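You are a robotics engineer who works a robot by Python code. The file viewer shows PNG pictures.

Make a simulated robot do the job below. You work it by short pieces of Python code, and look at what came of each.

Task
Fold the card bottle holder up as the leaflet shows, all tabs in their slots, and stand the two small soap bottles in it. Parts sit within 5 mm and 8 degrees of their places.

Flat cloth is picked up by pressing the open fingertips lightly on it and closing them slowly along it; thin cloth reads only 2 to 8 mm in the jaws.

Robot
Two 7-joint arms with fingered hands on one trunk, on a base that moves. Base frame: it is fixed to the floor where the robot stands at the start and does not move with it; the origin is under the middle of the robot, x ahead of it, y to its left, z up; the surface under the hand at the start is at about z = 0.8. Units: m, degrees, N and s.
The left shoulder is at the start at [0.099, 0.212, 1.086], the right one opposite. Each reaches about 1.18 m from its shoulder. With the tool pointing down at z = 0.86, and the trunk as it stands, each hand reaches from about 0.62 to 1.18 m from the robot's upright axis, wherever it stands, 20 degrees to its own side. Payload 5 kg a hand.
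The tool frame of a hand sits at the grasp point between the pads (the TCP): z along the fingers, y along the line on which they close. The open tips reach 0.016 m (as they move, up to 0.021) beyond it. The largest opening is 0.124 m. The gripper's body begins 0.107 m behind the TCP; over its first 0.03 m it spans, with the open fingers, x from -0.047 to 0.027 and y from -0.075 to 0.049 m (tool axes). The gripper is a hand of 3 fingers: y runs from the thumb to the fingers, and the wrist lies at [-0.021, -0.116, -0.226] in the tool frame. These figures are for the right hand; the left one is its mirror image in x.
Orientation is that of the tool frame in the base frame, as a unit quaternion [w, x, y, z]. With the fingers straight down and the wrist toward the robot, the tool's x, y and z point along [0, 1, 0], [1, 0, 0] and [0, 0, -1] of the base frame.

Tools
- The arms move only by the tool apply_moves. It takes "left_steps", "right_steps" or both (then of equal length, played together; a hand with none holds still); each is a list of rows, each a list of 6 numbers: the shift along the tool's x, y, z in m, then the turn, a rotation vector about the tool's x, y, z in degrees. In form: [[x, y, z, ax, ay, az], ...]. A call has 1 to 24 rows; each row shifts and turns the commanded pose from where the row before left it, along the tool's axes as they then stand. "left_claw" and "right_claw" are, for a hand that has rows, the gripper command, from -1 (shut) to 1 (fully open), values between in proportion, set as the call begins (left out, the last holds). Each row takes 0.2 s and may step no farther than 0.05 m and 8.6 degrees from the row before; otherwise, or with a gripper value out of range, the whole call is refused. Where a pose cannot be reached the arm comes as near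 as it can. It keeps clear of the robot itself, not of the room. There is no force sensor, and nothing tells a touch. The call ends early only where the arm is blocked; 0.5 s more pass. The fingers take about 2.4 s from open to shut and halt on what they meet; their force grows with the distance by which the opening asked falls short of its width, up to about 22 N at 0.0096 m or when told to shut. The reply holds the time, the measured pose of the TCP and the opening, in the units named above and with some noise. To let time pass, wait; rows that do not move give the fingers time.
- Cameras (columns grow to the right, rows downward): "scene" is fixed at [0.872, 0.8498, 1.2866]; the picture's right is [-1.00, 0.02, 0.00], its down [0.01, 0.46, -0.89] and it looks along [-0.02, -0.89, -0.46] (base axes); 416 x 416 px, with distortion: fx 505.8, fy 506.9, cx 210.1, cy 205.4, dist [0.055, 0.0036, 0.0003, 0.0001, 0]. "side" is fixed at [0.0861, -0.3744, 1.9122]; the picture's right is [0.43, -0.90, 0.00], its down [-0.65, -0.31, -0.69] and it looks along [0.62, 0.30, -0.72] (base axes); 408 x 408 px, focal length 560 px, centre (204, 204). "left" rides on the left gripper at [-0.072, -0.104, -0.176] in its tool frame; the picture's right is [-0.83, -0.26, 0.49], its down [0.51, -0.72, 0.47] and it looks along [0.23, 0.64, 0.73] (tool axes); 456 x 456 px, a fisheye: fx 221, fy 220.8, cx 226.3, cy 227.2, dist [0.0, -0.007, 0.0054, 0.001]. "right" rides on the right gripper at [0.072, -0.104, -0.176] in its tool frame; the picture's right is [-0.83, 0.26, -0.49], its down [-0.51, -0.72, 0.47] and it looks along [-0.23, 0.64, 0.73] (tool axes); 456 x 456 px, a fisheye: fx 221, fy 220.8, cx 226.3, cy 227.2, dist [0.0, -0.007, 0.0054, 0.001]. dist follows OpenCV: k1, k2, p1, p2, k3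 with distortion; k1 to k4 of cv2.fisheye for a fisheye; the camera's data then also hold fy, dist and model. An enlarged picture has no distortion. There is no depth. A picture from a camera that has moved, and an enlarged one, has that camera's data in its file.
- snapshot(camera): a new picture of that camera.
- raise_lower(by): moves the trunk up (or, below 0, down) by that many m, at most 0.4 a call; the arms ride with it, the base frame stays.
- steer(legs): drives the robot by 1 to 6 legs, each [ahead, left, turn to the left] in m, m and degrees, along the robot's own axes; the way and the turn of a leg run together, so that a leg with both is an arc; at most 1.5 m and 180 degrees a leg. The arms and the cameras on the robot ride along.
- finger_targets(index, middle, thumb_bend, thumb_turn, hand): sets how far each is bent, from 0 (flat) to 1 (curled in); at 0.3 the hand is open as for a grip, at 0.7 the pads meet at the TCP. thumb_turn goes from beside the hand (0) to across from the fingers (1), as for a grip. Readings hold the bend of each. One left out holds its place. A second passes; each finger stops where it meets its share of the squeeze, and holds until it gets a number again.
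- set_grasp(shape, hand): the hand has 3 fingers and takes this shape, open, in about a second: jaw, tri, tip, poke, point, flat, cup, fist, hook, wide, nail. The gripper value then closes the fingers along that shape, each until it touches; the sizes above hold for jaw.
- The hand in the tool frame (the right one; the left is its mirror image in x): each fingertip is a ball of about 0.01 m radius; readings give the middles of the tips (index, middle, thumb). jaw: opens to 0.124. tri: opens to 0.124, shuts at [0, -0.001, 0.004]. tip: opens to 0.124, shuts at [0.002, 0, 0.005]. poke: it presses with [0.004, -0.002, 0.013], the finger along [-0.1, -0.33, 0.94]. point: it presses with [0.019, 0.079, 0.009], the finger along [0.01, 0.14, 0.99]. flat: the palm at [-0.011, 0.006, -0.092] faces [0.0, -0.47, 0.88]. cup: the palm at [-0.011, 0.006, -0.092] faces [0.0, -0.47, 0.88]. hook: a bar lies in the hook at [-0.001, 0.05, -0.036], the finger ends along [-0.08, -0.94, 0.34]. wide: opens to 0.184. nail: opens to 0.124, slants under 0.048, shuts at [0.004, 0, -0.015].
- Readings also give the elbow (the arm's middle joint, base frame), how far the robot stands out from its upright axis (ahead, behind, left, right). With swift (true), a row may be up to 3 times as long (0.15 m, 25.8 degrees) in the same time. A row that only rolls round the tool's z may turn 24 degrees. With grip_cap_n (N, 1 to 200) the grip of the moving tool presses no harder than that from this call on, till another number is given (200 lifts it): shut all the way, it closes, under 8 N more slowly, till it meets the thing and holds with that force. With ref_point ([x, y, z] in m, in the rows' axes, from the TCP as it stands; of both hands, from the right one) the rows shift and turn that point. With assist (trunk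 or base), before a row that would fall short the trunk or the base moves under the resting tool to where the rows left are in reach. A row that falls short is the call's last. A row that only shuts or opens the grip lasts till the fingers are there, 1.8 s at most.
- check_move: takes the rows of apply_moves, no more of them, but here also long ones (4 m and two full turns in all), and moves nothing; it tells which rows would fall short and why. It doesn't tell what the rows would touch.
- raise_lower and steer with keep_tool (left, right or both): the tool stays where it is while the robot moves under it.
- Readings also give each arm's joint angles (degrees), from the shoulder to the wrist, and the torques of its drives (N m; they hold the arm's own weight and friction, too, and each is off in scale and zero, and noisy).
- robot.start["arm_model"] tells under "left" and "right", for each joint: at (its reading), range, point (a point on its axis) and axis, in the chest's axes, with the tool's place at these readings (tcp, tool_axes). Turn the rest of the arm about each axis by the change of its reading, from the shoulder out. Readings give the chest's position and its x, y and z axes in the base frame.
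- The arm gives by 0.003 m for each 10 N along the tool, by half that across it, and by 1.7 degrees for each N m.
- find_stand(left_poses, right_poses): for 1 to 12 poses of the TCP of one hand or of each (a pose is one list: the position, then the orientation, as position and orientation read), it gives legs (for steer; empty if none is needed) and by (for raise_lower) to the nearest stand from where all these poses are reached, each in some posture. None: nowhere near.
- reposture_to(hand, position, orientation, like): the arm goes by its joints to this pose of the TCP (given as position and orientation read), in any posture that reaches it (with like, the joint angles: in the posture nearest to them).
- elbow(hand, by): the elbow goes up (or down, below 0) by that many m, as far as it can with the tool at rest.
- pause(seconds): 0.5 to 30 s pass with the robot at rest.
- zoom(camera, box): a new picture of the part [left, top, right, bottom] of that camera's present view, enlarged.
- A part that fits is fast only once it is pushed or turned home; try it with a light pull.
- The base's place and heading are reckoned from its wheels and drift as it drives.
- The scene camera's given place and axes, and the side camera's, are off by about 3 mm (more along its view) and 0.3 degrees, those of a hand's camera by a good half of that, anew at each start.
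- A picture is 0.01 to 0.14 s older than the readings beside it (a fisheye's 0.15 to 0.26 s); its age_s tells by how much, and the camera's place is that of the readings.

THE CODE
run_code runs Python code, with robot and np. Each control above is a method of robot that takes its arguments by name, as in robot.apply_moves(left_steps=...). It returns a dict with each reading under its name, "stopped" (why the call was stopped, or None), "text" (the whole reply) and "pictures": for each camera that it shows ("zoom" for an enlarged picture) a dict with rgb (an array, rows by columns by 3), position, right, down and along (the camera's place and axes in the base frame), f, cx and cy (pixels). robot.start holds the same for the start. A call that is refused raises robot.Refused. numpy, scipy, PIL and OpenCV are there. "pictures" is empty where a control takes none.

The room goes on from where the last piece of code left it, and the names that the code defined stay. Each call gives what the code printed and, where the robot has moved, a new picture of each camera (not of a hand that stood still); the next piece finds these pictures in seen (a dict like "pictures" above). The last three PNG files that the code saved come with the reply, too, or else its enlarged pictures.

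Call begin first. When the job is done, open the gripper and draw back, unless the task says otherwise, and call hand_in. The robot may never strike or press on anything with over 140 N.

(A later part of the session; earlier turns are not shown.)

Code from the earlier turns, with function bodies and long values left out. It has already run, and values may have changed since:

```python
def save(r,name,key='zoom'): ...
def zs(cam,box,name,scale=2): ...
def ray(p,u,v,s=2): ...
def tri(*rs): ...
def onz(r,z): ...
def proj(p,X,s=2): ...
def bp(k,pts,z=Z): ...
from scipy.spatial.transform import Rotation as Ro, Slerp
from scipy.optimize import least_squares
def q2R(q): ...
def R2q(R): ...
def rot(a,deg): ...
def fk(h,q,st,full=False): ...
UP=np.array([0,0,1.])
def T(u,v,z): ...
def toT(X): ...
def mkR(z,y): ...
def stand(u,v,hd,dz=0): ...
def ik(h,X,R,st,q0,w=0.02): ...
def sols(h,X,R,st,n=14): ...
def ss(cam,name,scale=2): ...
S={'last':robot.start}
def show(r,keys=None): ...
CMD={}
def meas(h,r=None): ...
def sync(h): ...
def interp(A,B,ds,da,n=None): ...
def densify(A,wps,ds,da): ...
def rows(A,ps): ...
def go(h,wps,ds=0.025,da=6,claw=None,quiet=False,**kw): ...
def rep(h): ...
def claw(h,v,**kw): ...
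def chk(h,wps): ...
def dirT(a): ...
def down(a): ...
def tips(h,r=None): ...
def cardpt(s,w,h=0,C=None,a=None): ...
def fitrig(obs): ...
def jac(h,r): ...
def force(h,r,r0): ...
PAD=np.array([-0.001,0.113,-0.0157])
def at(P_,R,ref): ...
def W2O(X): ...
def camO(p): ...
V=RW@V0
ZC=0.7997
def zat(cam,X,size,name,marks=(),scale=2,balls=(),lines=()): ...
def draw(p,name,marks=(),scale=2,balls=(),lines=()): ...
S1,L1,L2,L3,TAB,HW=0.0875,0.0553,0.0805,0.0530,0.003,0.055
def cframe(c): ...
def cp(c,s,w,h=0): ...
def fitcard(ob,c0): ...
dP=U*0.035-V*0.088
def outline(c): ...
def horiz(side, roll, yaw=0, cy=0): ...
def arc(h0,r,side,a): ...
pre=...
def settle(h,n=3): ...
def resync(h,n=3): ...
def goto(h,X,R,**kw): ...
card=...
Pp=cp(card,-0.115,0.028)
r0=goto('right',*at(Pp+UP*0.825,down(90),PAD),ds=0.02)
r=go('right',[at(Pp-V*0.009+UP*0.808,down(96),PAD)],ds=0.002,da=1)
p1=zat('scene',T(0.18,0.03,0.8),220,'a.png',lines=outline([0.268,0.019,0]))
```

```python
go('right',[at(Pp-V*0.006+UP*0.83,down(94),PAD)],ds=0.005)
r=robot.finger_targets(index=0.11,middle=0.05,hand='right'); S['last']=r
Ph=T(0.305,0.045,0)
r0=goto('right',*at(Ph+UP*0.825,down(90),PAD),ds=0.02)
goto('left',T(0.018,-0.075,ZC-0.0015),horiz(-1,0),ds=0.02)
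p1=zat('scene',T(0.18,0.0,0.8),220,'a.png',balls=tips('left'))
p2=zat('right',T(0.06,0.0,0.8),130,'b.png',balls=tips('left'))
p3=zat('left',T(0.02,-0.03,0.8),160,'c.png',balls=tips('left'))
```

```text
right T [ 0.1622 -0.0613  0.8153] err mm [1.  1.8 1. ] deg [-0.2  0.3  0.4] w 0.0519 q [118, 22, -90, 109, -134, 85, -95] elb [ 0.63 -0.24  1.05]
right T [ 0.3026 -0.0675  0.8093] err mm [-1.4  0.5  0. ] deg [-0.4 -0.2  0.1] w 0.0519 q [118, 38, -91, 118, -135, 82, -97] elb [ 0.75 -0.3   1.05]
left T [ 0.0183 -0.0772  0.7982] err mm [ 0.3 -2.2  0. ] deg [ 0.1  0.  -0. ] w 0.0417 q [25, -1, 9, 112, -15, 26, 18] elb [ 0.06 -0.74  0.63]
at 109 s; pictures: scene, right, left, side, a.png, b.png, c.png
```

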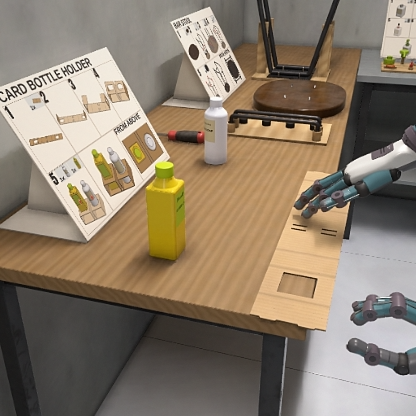

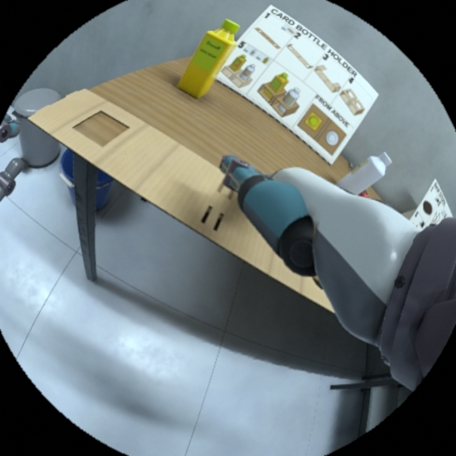

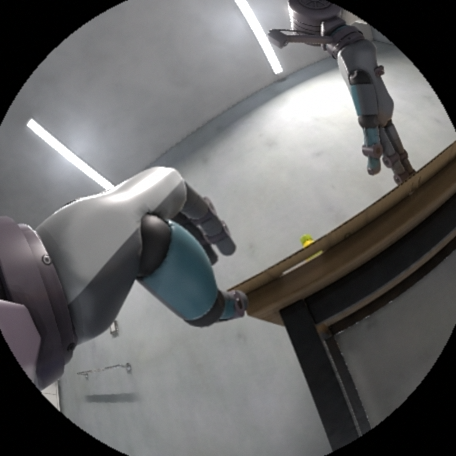

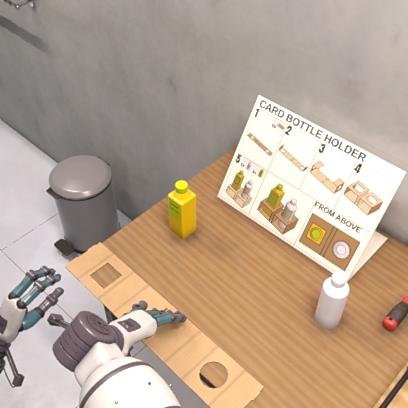

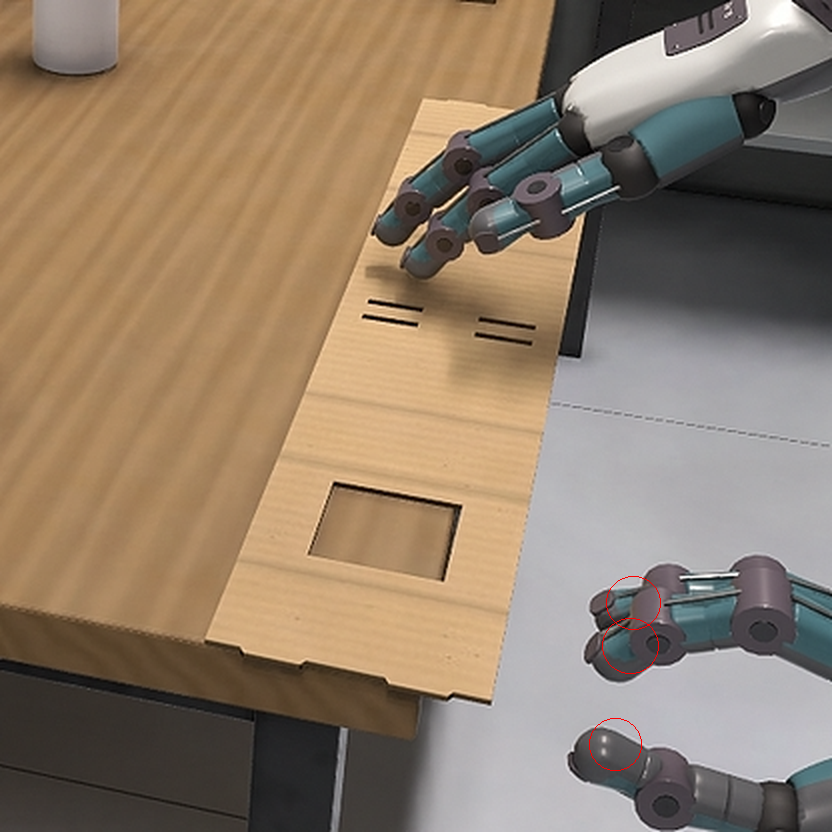

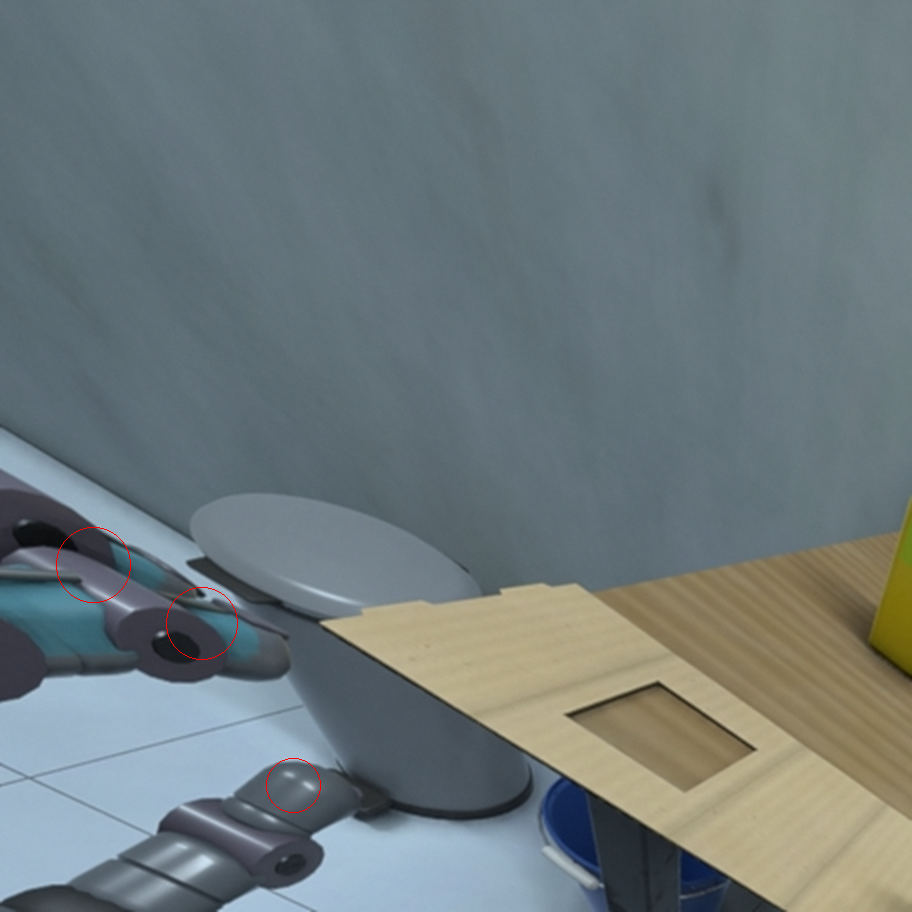

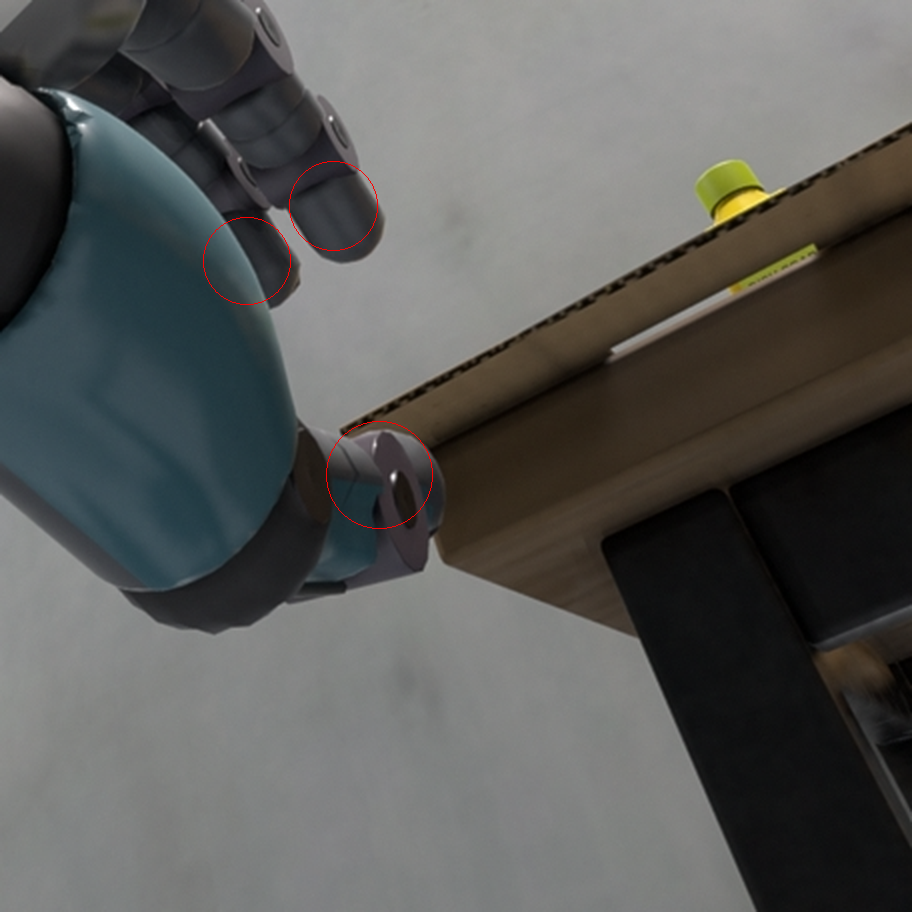

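```python
card=fitcard([(p1,(205,639),(-0.2763,0.055)),(p1,(493,700),(-0.2763,-0.055)),(p1,(423,99),(0.2763,0.055)),(p1,(393,313),(0,0.028)),(p1,(505,331),(0,-0.028))],card)
for px,sw in [((321,620),(-0.2763,-0.055)),((578,585),(-0.2763,0.055)),((565,714),(-0.2107,-0.0278)),((659,682),(-0.2107,0.0278)),((757,748),(-0.1554,0.0278)),((686,793),(-0.1554,-0.0278))]:
    print(toT(onz(ray(p2,*px),ZC))-toT(cp(card,*sw)))
print(tri(ray(p2,321,620),ray(p3,341,429),ray(p1,493,700)), toT(tri(ray(p2,321,620),ray(p3,341,429),ray(p1,493,700))[0]), toT(cp(card,-0.2763,-0.055)))
r=go('right',[at(Ph+UP*0.808,down(90),PAD)],ds=0.003); print(force('right',r,r0))
Xp=cp(card,-0.2233-0.030,-0.055+0.004,-0.0015); print(toT(Xp))
go('left',[(Xp-V*0.02,horiz(-1,0,cy=card[2]))],ds=0.01); resync('left',2)
go('left',[(Xp,horiz(-1,0,cy=card[2]))],ds=0.005)
p1=zat('scene',Xp,100,'a.png',balls=tips('left'))
p3=zat('left',Xp,140,'c.png',balls=tips('left'))
```

```text
card [ 0.2687  0.0198 -1.5747] [-0.6 -1.  -0.2 -0.8  0.2  1.3 -0.1  0.1  0.6  0.4]
[0.0027 0.0011 0.    ]
[0.0046 0.0002 0.    ]
[0.0032 0.0007 0.    ]
[ 0.004  -0.0003  0.    ]
[0.0028 0.0008 0.    ]
[0.0039 0.0001 0.    ]
(array([0.699 , 0.2922, 0.8003]), [0.0011, 0.0016, 0.0014]) [-0.0068 -0.0274  0.8003] [-0.009  -0.0276  0.7997]
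right T [ 0.3022 -0.0667  0.7929] err mm [-1.8  1.3  0.6] deg [-1.  -0.2  0. ] w 0.052 q [116, 38, -92, 118, -137, 81, -96] elb [ 0.75 -0.3   1.04]
[ 1.6 -1.5  5.8]
[ 0.0141 -0.0242  0.7982]
left T [ 0.0135 -0.0479  0.7983] err mm [-0.6 -3.7  0.1] deg [-0.1  0.2  0. ] w 0.0417 q [28, 1, 8, 108, -14, 27, 19] elb [ 0.04 -0.71  0.63]
left T [ 0.0134 -0.024   0.7979] err mm [-0.7  0.2 -0.3] deg [-0.2 -0.2 -0. ] w 0.0417 q [31, 1, 8, 105, -14, 27, 19] elb [ 0.04 -0.68  0.63]
at 115 s; pictures: scene, right, left, side, a.png, c.png
```

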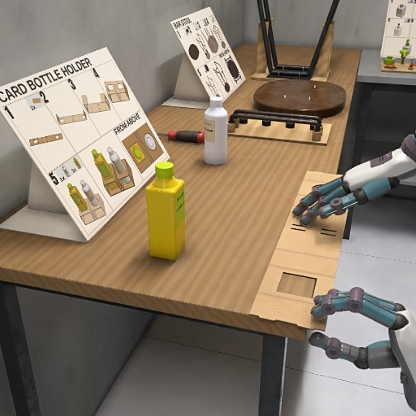

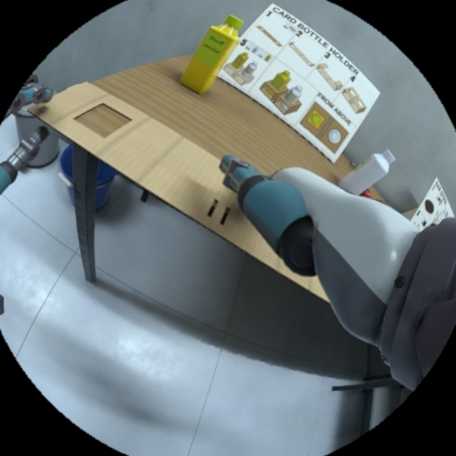

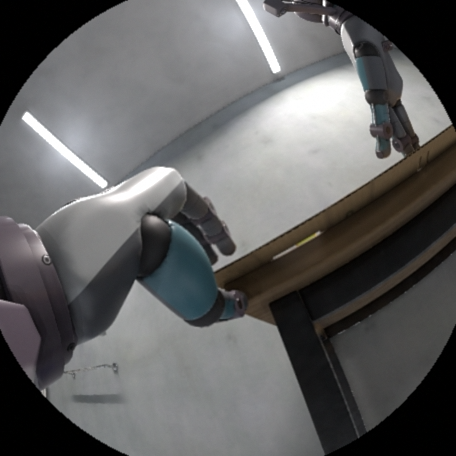

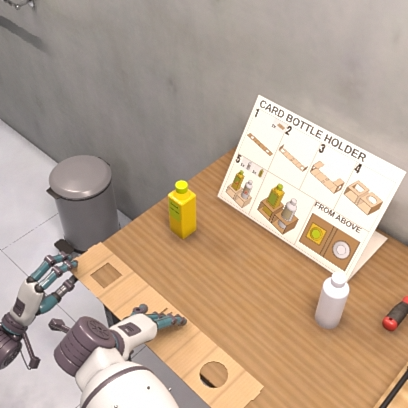

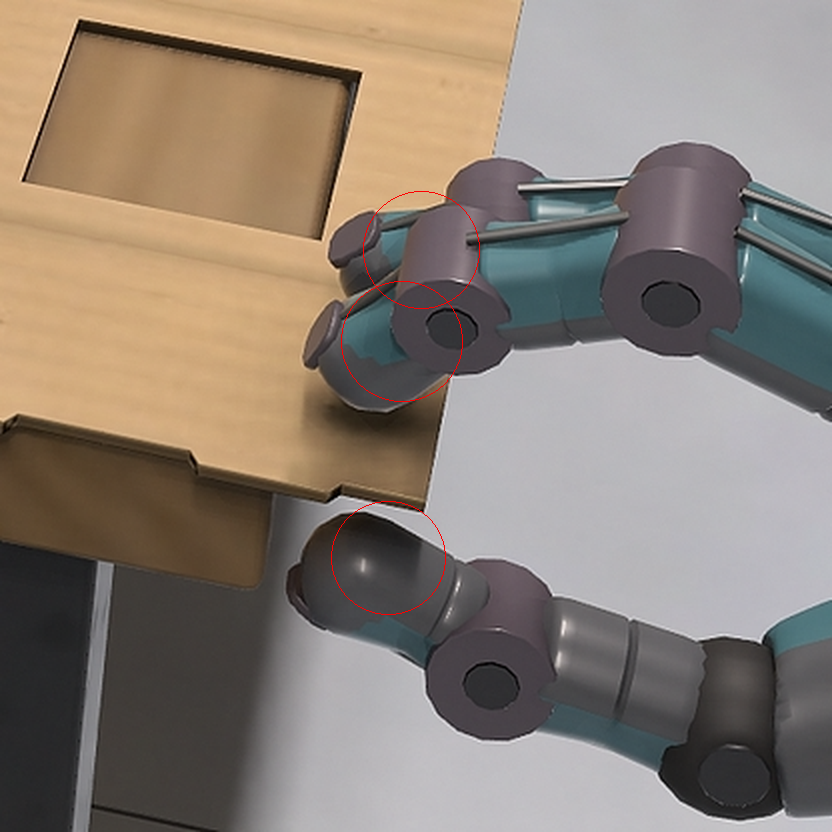

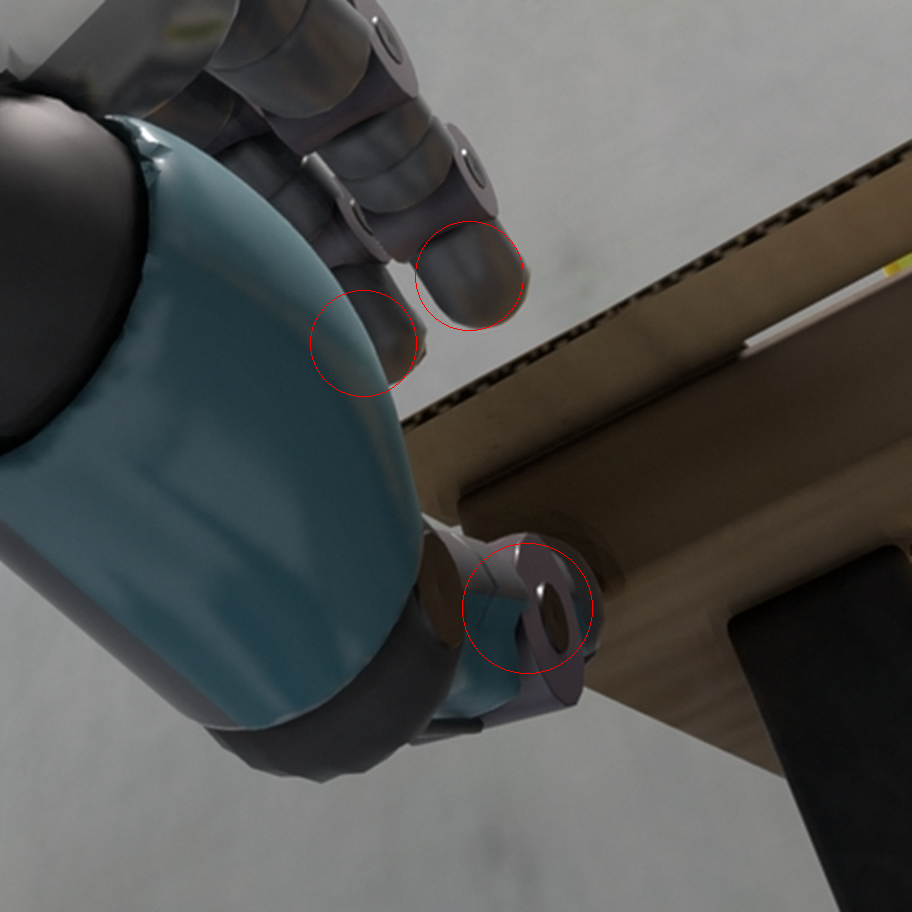

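```python
card[0]+=0.003
Xp=cp(card,-0.2233-0.030,-0.055+0.004,-0.0015)
rl0=go('left',[(Xp,horiz(-1,0,cy=card[2]))],ds=0.005)
claw('left',-1); r=robot.pause(seconds=0.5); S['last']=r; rep('left'); print(r['left_fingertips'],force('left',r,rl0))
p1=zat('scene',Xp,100,'a.png',balls=tips('left'))
p3=zat('left',Xp,140,'c.png',balls=tips('left'))
```

```text
left T [ 0.0161 -0.0228  0.7982] err mm [-1.   1.4  0. ] deg [-0.1 -0.3 -0. ] w 0.0417 q [31, 1, 8, 105, -14, 26, 19] elb [ 0.04 -0.68  0.63]
left w 0.0031 [0.7, 0.7, 0.71, 1.0] [[-0.0086, 0.0117, 0.0035], [0.0165, 0.0108, 0.003], [-0.0001, -0.0067, 0.0016]] None
left T [ 0.0159 -0.0227  0.7985] err mm [-1.2  1.5  0.3] deg [-0.2 -0.4 -0.1] w 0.0026 q [31, 1, 8, 105, -14, 27, 19] elb [ 0.04 -0.68  0.63]
[[-0.0086, 0.0112, 0.0044], [0.0146, 0.0107, 0.0047], [-0.0001, -0.0067, 0.0016]] [0.5 0.1 1.4]
at 119 s; pictures: scene, left, side, a.png, c.png
```

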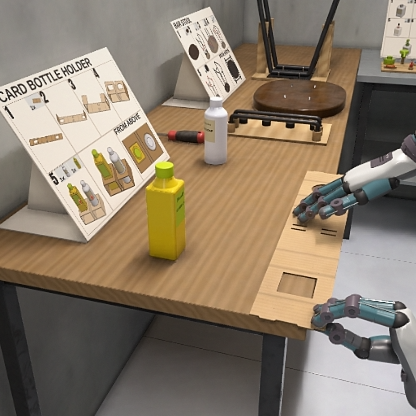

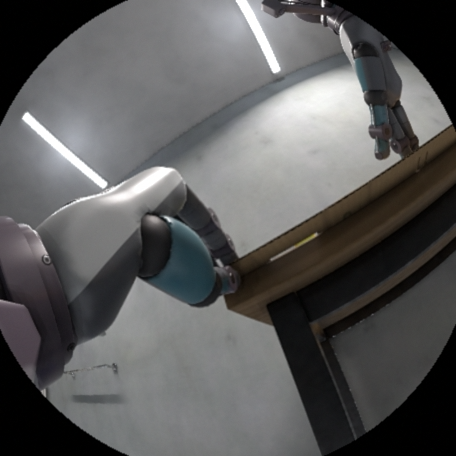

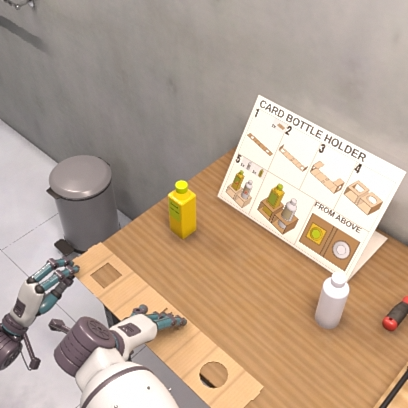

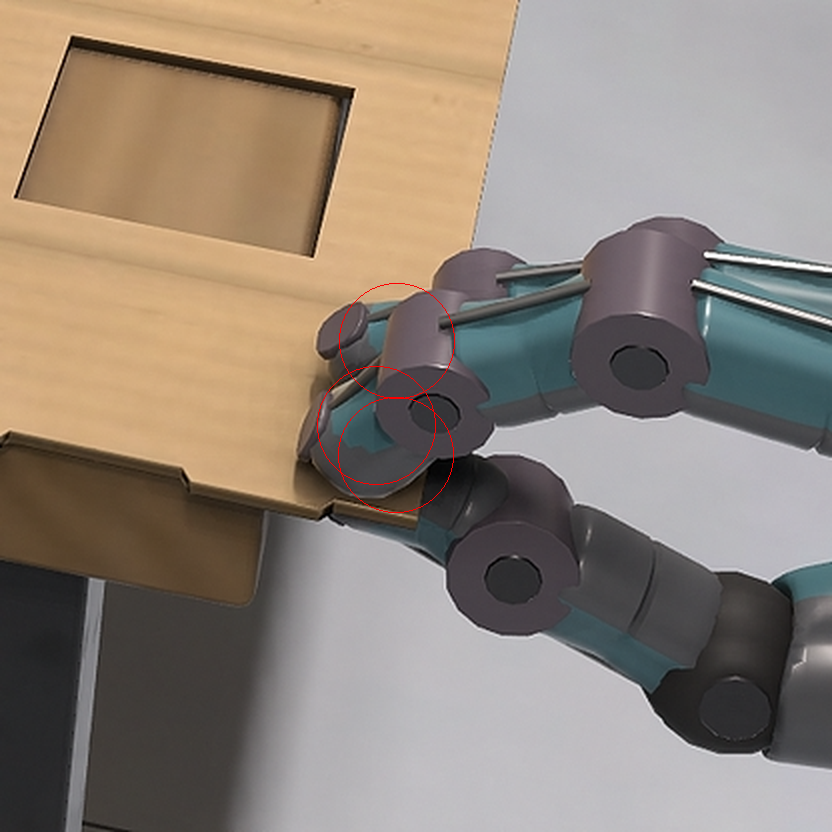

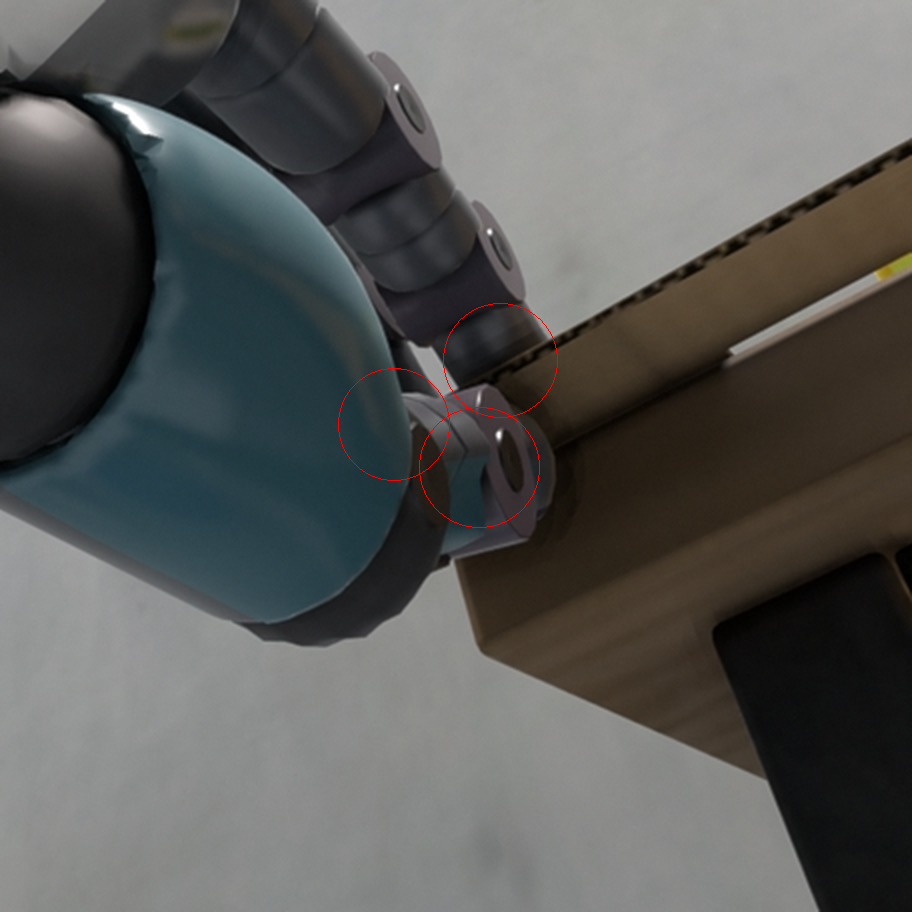

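```python
def rotabout(pose,p,axis,deg):
    Rr=rot(axis,deg); return (p+Rr@(pose[0]-p),Rr@pose[1])
piv=T(0.30,0.045,0)
G=rotabout(CMD['left'],piv,UP,1.55)
go('left',[G],ds=0.002)
o=piv+rot(UP,1.55)@(T(card[0],card[1],0)-piv); card=np.array([*toT(o)[:2],card[2]+1.55]); print(card)
def chain(c,side,q):
    o,a,b=cframe(c); p=o+a*side*S1; pts=[p]; ang=0
    for L_,qi in zip((L1,L2,L3),q):
        ang+=qi; p=p+(a*side*np.cos(np.radians(ang))+UP*np.sin(np.radians(ang)))*L_; pts.append(p)
    return pts
def model(c,qL,qR):
    o,a,b=cframe(c); pts=chain(c,-1,qL)[::-1]+chain(c,1,qR); ls=[]
    for i,p in enumerate(pts):
        ls.append((p-b*HW,p+b*HW))
        if i: ls+= [(pts[i-1]+b*w,p+b*w) for w in(-HW,HW)]
    return ls
p1=zat('scene',T(0.18,0.0,0.8),220,'a.png',lines=model(card,[0,0,0],[0,0,0]))
hinge=chain(card,-1,[0,0,0])[2]; bax=cframe(card)[2]
go('left',[rotabout(G,hinge,bax,a) for a in range(5,46,5)],da=5)
print(S['last']['left_fingertips'])
p2=zat('scene',hinge+UP*0.02,140,'b.png',lines=model(card,[0,0,45],[0,0,0]))
p3=zat('left',hinge+UP*0.02,160,'c.png',lines=model(card,[0,0,45],[0,0,0]))
```

```text
left T [ 0.0181 -0.0305  0.7986] err mm [-1.   1.3  0.4] deg [ 0.  -0.3 -0. ] w 0.0026 q [30, 0, 8, 107, -14, 26, 18] elb [ 0.06 -0.69  0.63]
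[ 0.2724  0.019  -0.0247]
left T [ 0.026  -0.0305  0.8184] err mm [-0.8  1.3 -1.5] deg [-0.1 -0.2  0.2] w 0.0011 q [31, 24, -2, 112, -31, 19, 11] elb [-0.14 -0.69  0.67]
[[-0.0086, 0.0112, 0.0044], [0.0153, 0.0096, 0.0041], [-0.0008, -0.0073, 0.0023]]
at 122 s; pictures: scene, left, side, a.png, b.png, c.png
```

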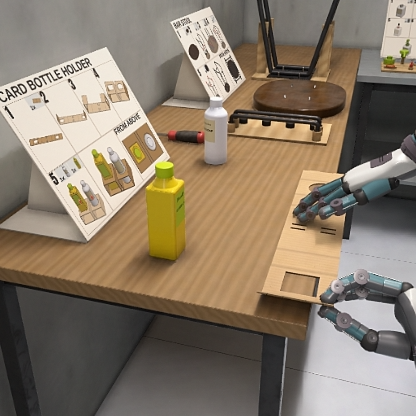

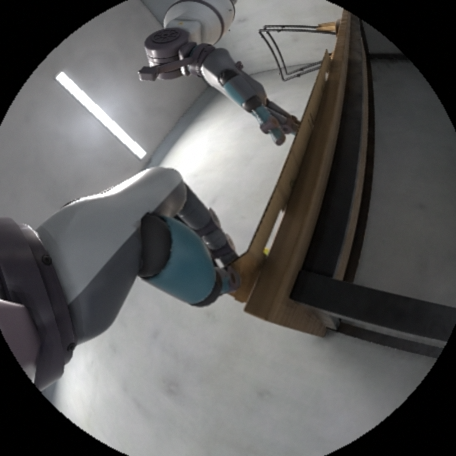

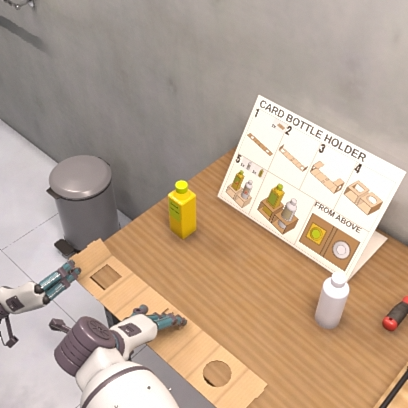

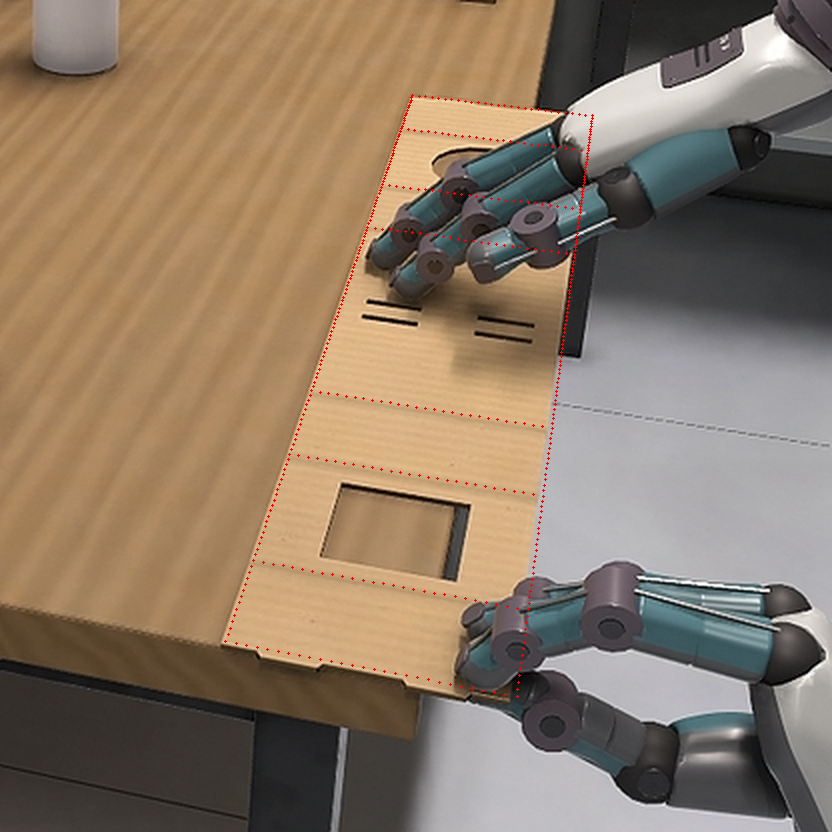

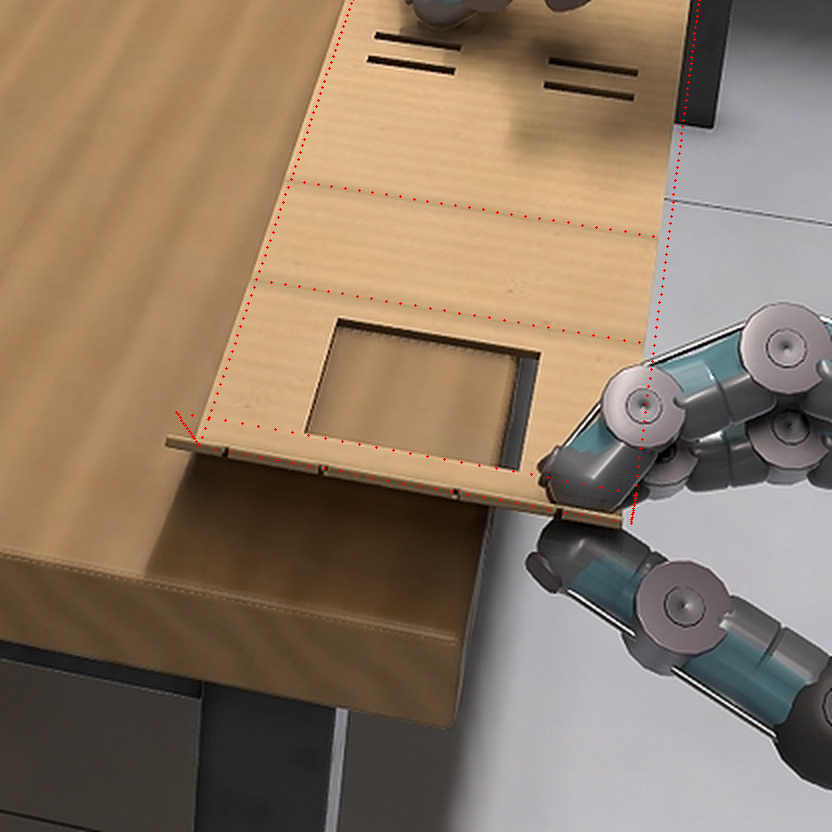

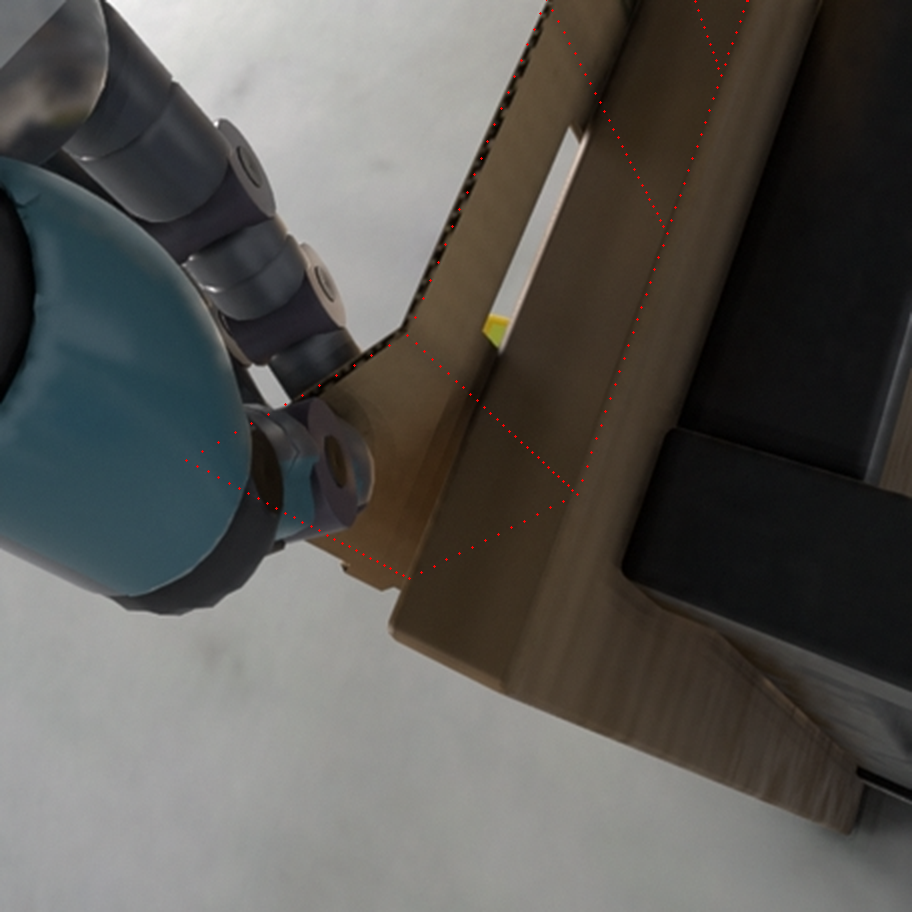

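```python
go('left',[rotabout(G,hinge,bax,a) for a in range(50,111,5)],da=5)
print(S['last']['left_fingertips'])
p2=zat('scene',hinge+UP*0.02,140,'b.png',lines=model(card,[0,0,100],[0,0,0]))
p3=zat('left',hinge+UP*0.02,160,'c.png',lines=model(card,[0,0,100],[0,0,0]))
p4=zat('right',hinge+UP*0.02,120,'a.png',lines=model(card,[0,0,100],[0,0,0]))
```

```text
left T [ 0.0572 -0.0312  0.8299] err mm [-0.7  0.7  1.5] deg [-0.4  0.2  0.2] w 0.0011 q [85, 70, -74, 124, -18, -19, -18] elb [-0.38 -0.53  0.99]
[[-0.0086, 0.0112, 0.0044], [0.0153, 0.0096, 0.0041], [-0.0008, -0.0073, 0.0023]]
at 126 s; pictures: scene, left, side, b.png, c.png, a.png
```

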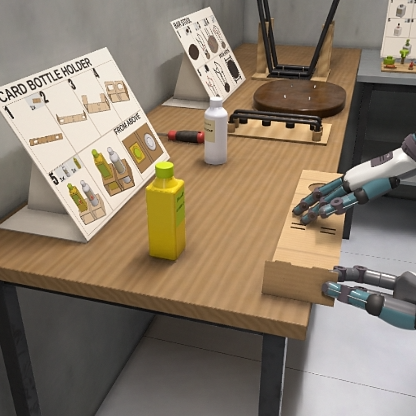

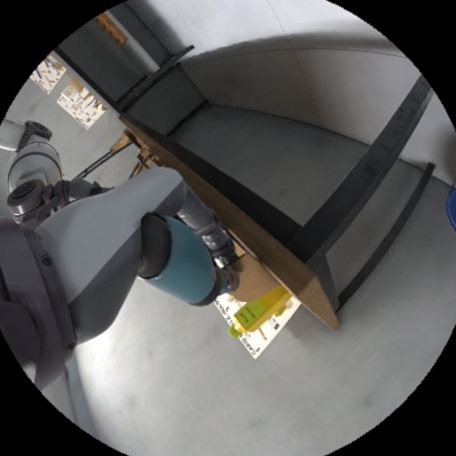

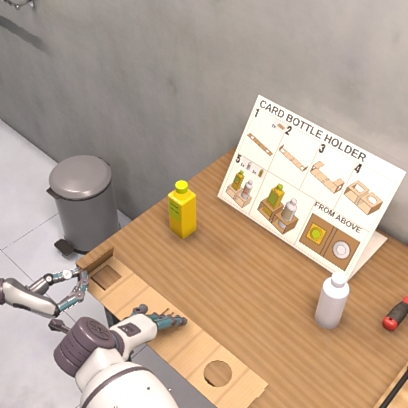

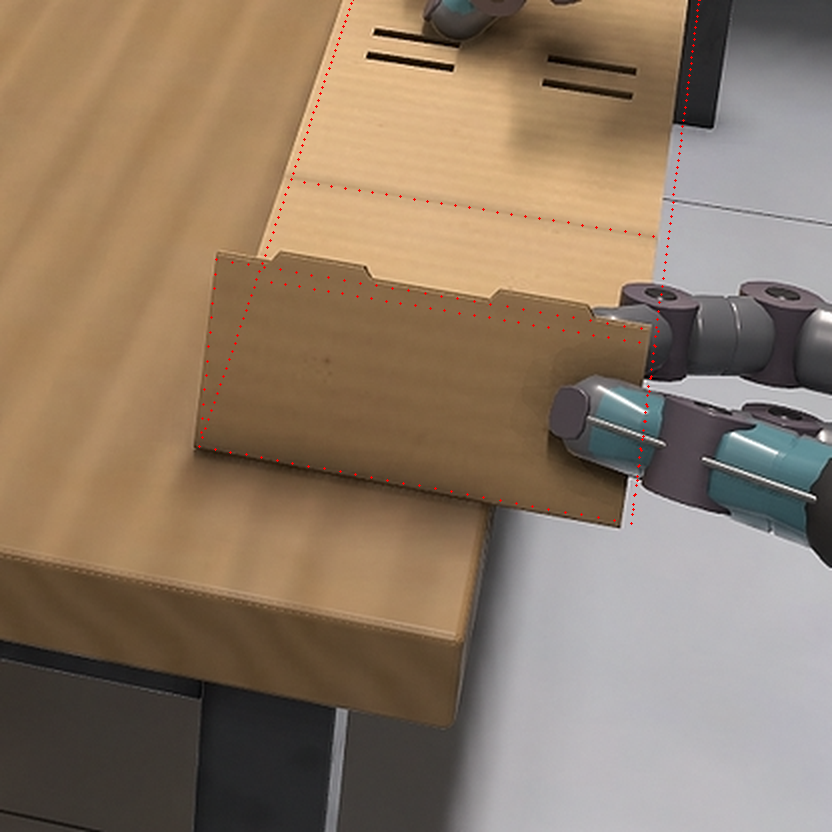

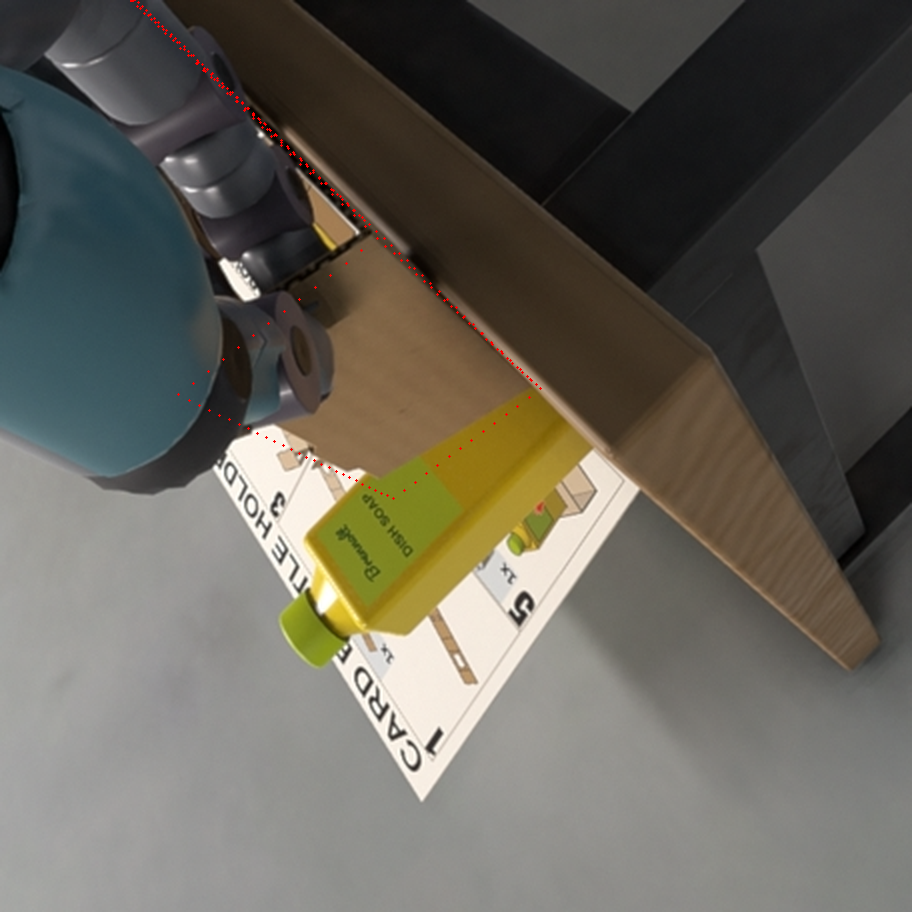

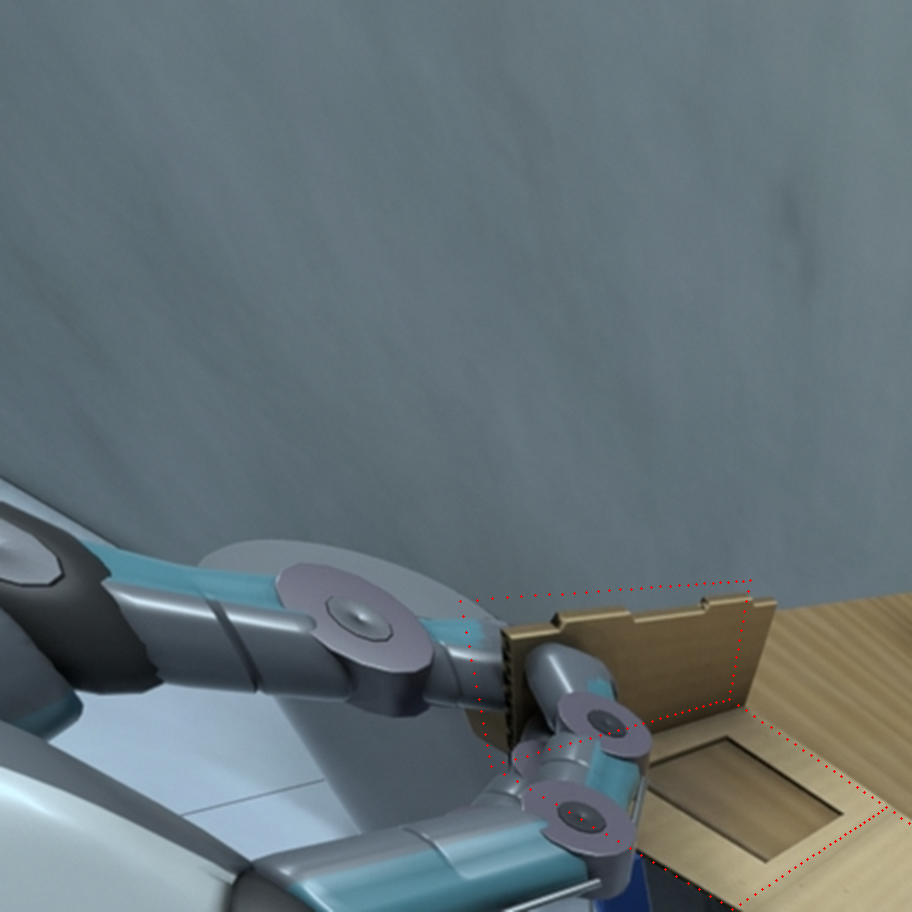

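```python
go('left',[rotabout(G,hinge,bax,a) for a in range(105,84,-5)],da=5)
claw('left',-0.35)
X,R=CMD['left']; go('left',[(X-V*0.045,R)],ds=0.01)
p2=zat('scene',hinge+UP*0.02,140,'b.png',lines=model(card,[0,0,85],[0,0,0]))
p3=zat('left',hinge+UP*0.02,140,'c.png',lines=model(card,[0,0,85],[0,0,0]))
p4=zat('right',hinge+UP*0.02,120,'a.png',lines=model(card,[0,0,85],[0,0,0]))
```

```text
left T [ 0.045  -0.0316  0.8305] err mm [0.1 0.3 1. ] deg [-0.5 -0.1  0.2] w 0.0011 q [44, 57, -28, 120, -44, -3, 12] elb [-0.34 -0.61  0.84]
left w 0.0398 [0.57, 0.57, 0.58, 1.0] [[-0.009, 0.0302, 0.0051], [0.0159, 0.0294, 0.005], [0.0019, -0.0325, 0.0038]] None
left T [ 0.0436 -0.0746  0.83  ] err mm [-1.4  2.2  0.5] deg [-0.3 -0.1  0.2] w 0.0398 q [36, 58, -22, 125, -45, -4, 11] elb [-0.35 -0.65  0.85]
at 131 s; pictures: scene, left, side, b.png, c.png, a.png
```

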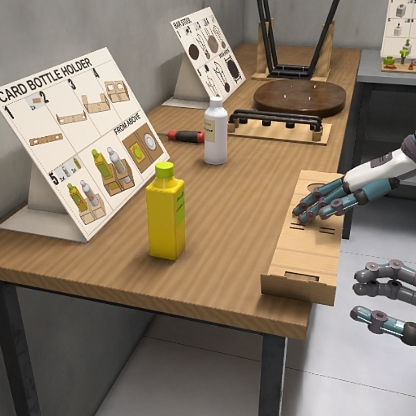

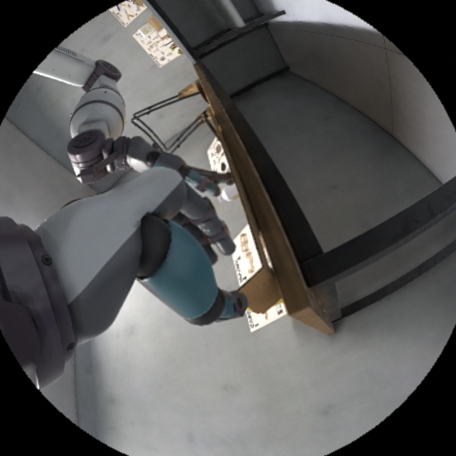

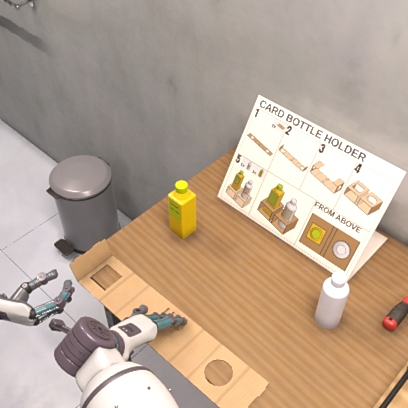

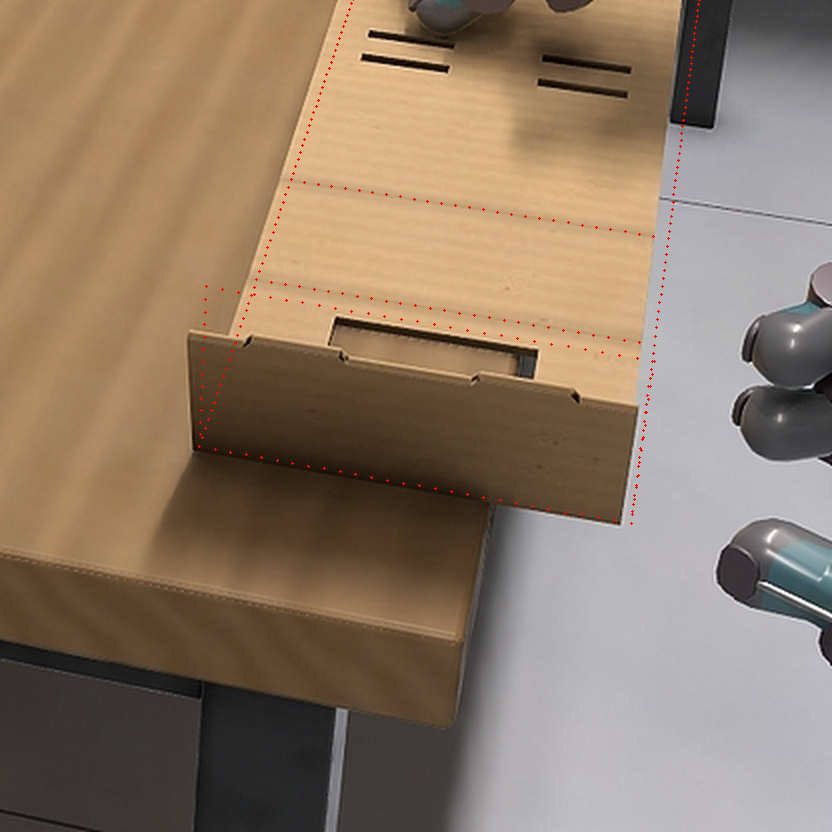

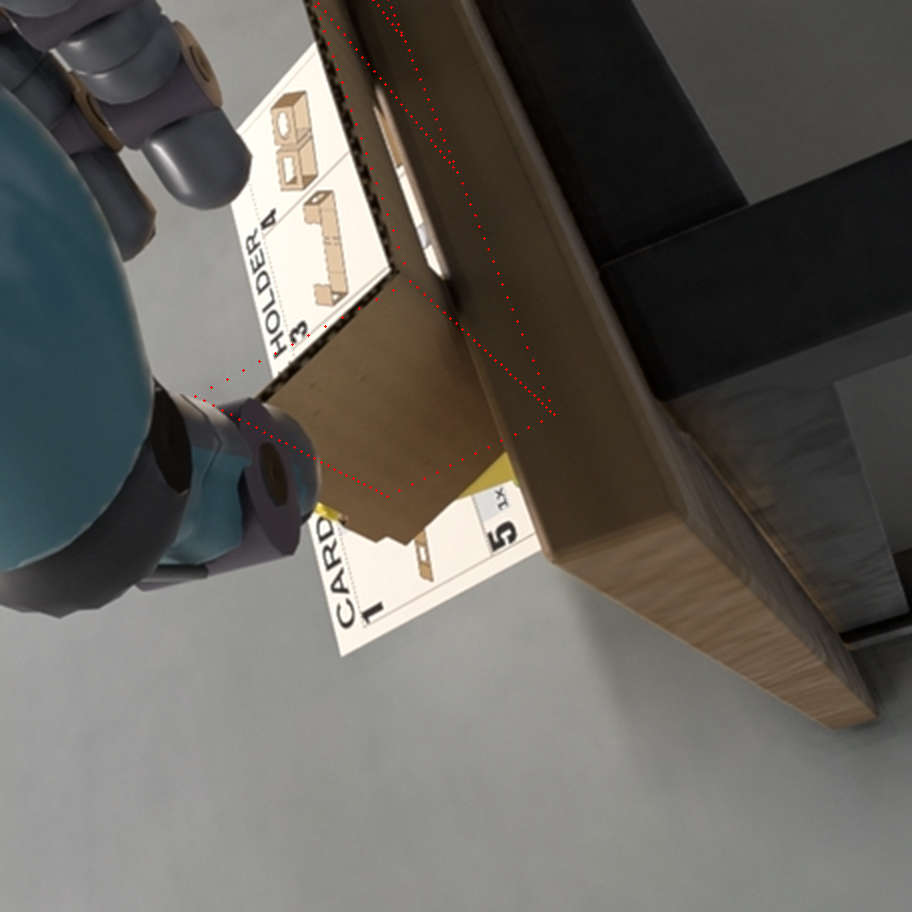

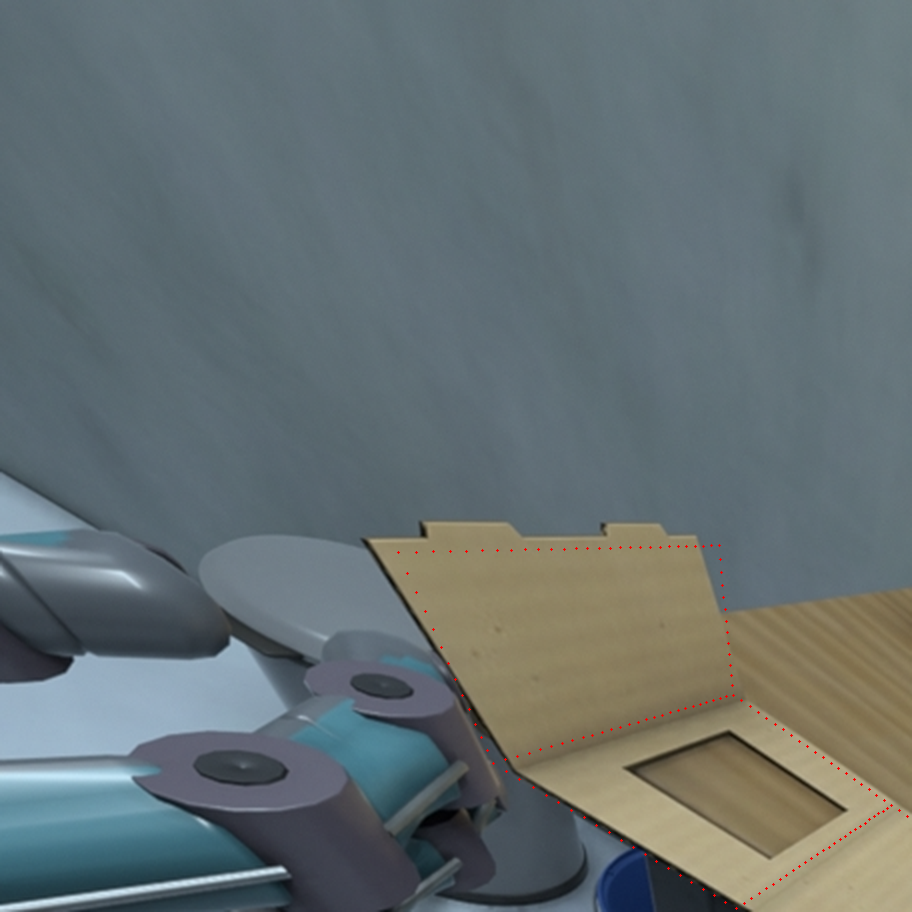

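```python
def fpt(c,side,q,i,w,ext=0,off=0):
    # point on crease i (0..2) or end (3); off = offset to the outside of the last panel
    o,a,b=cframe(c); pts=chain(c,side,q); ang=np.radians(sum(q[:max(i,0)]))
    d=a*side*np.cos(ang)+UP*np.sin(ang); n=a*side*np.sin(ang)-UP*np.cos(ang)
    return pts[i]+b*w+d*ext+n*off
def fit(ob,fun,x0,xs):
    def f(x):
        o=[]
        for p,px,key in ob:
            a,d=ray(p,*px); o+=list(np.cross(fun(x,key)-a,d)*1000)
        return o
    s=least_squares(f,x0,x_scale=xs); print('fit',s.x.round(4),np.linalg.norm(np.array(s.fun).reshape(-1,3),axis=1).round(1)); return s.x
fun=lambda x,k: fpt([x[0],x[1],x[2]],-1,[0,0,x[3]],*k)
fit([(p4,(370,541),(3,-HW)),(p4,(697,536),(3,HW)),(p4,(520,770),(2,-HW)),(p4,(745,702),(2,HW))],fun,[*card,70],[.001,.001,.1,1])
fit([(p2,(638,403),(3,-HW)),(p2,(189,330),(3,HW)),(p2,(621,523),(2,-HW,0,0.003)),(p2,(194,449),(2,HW,0,0.003))],fun,[*card,70],[.001,.001,.1,1])
```

```text
fit [ 0.2771  0.0234  0.4502 68.168 ] [0.3 0.3 0.8 0.9]
fit [ 0.2755  0.0234  0.5549 66.8197] [0.5 0.6 0.3 0.2]
at 131 s; pictures: none, as the robot has not moved
```

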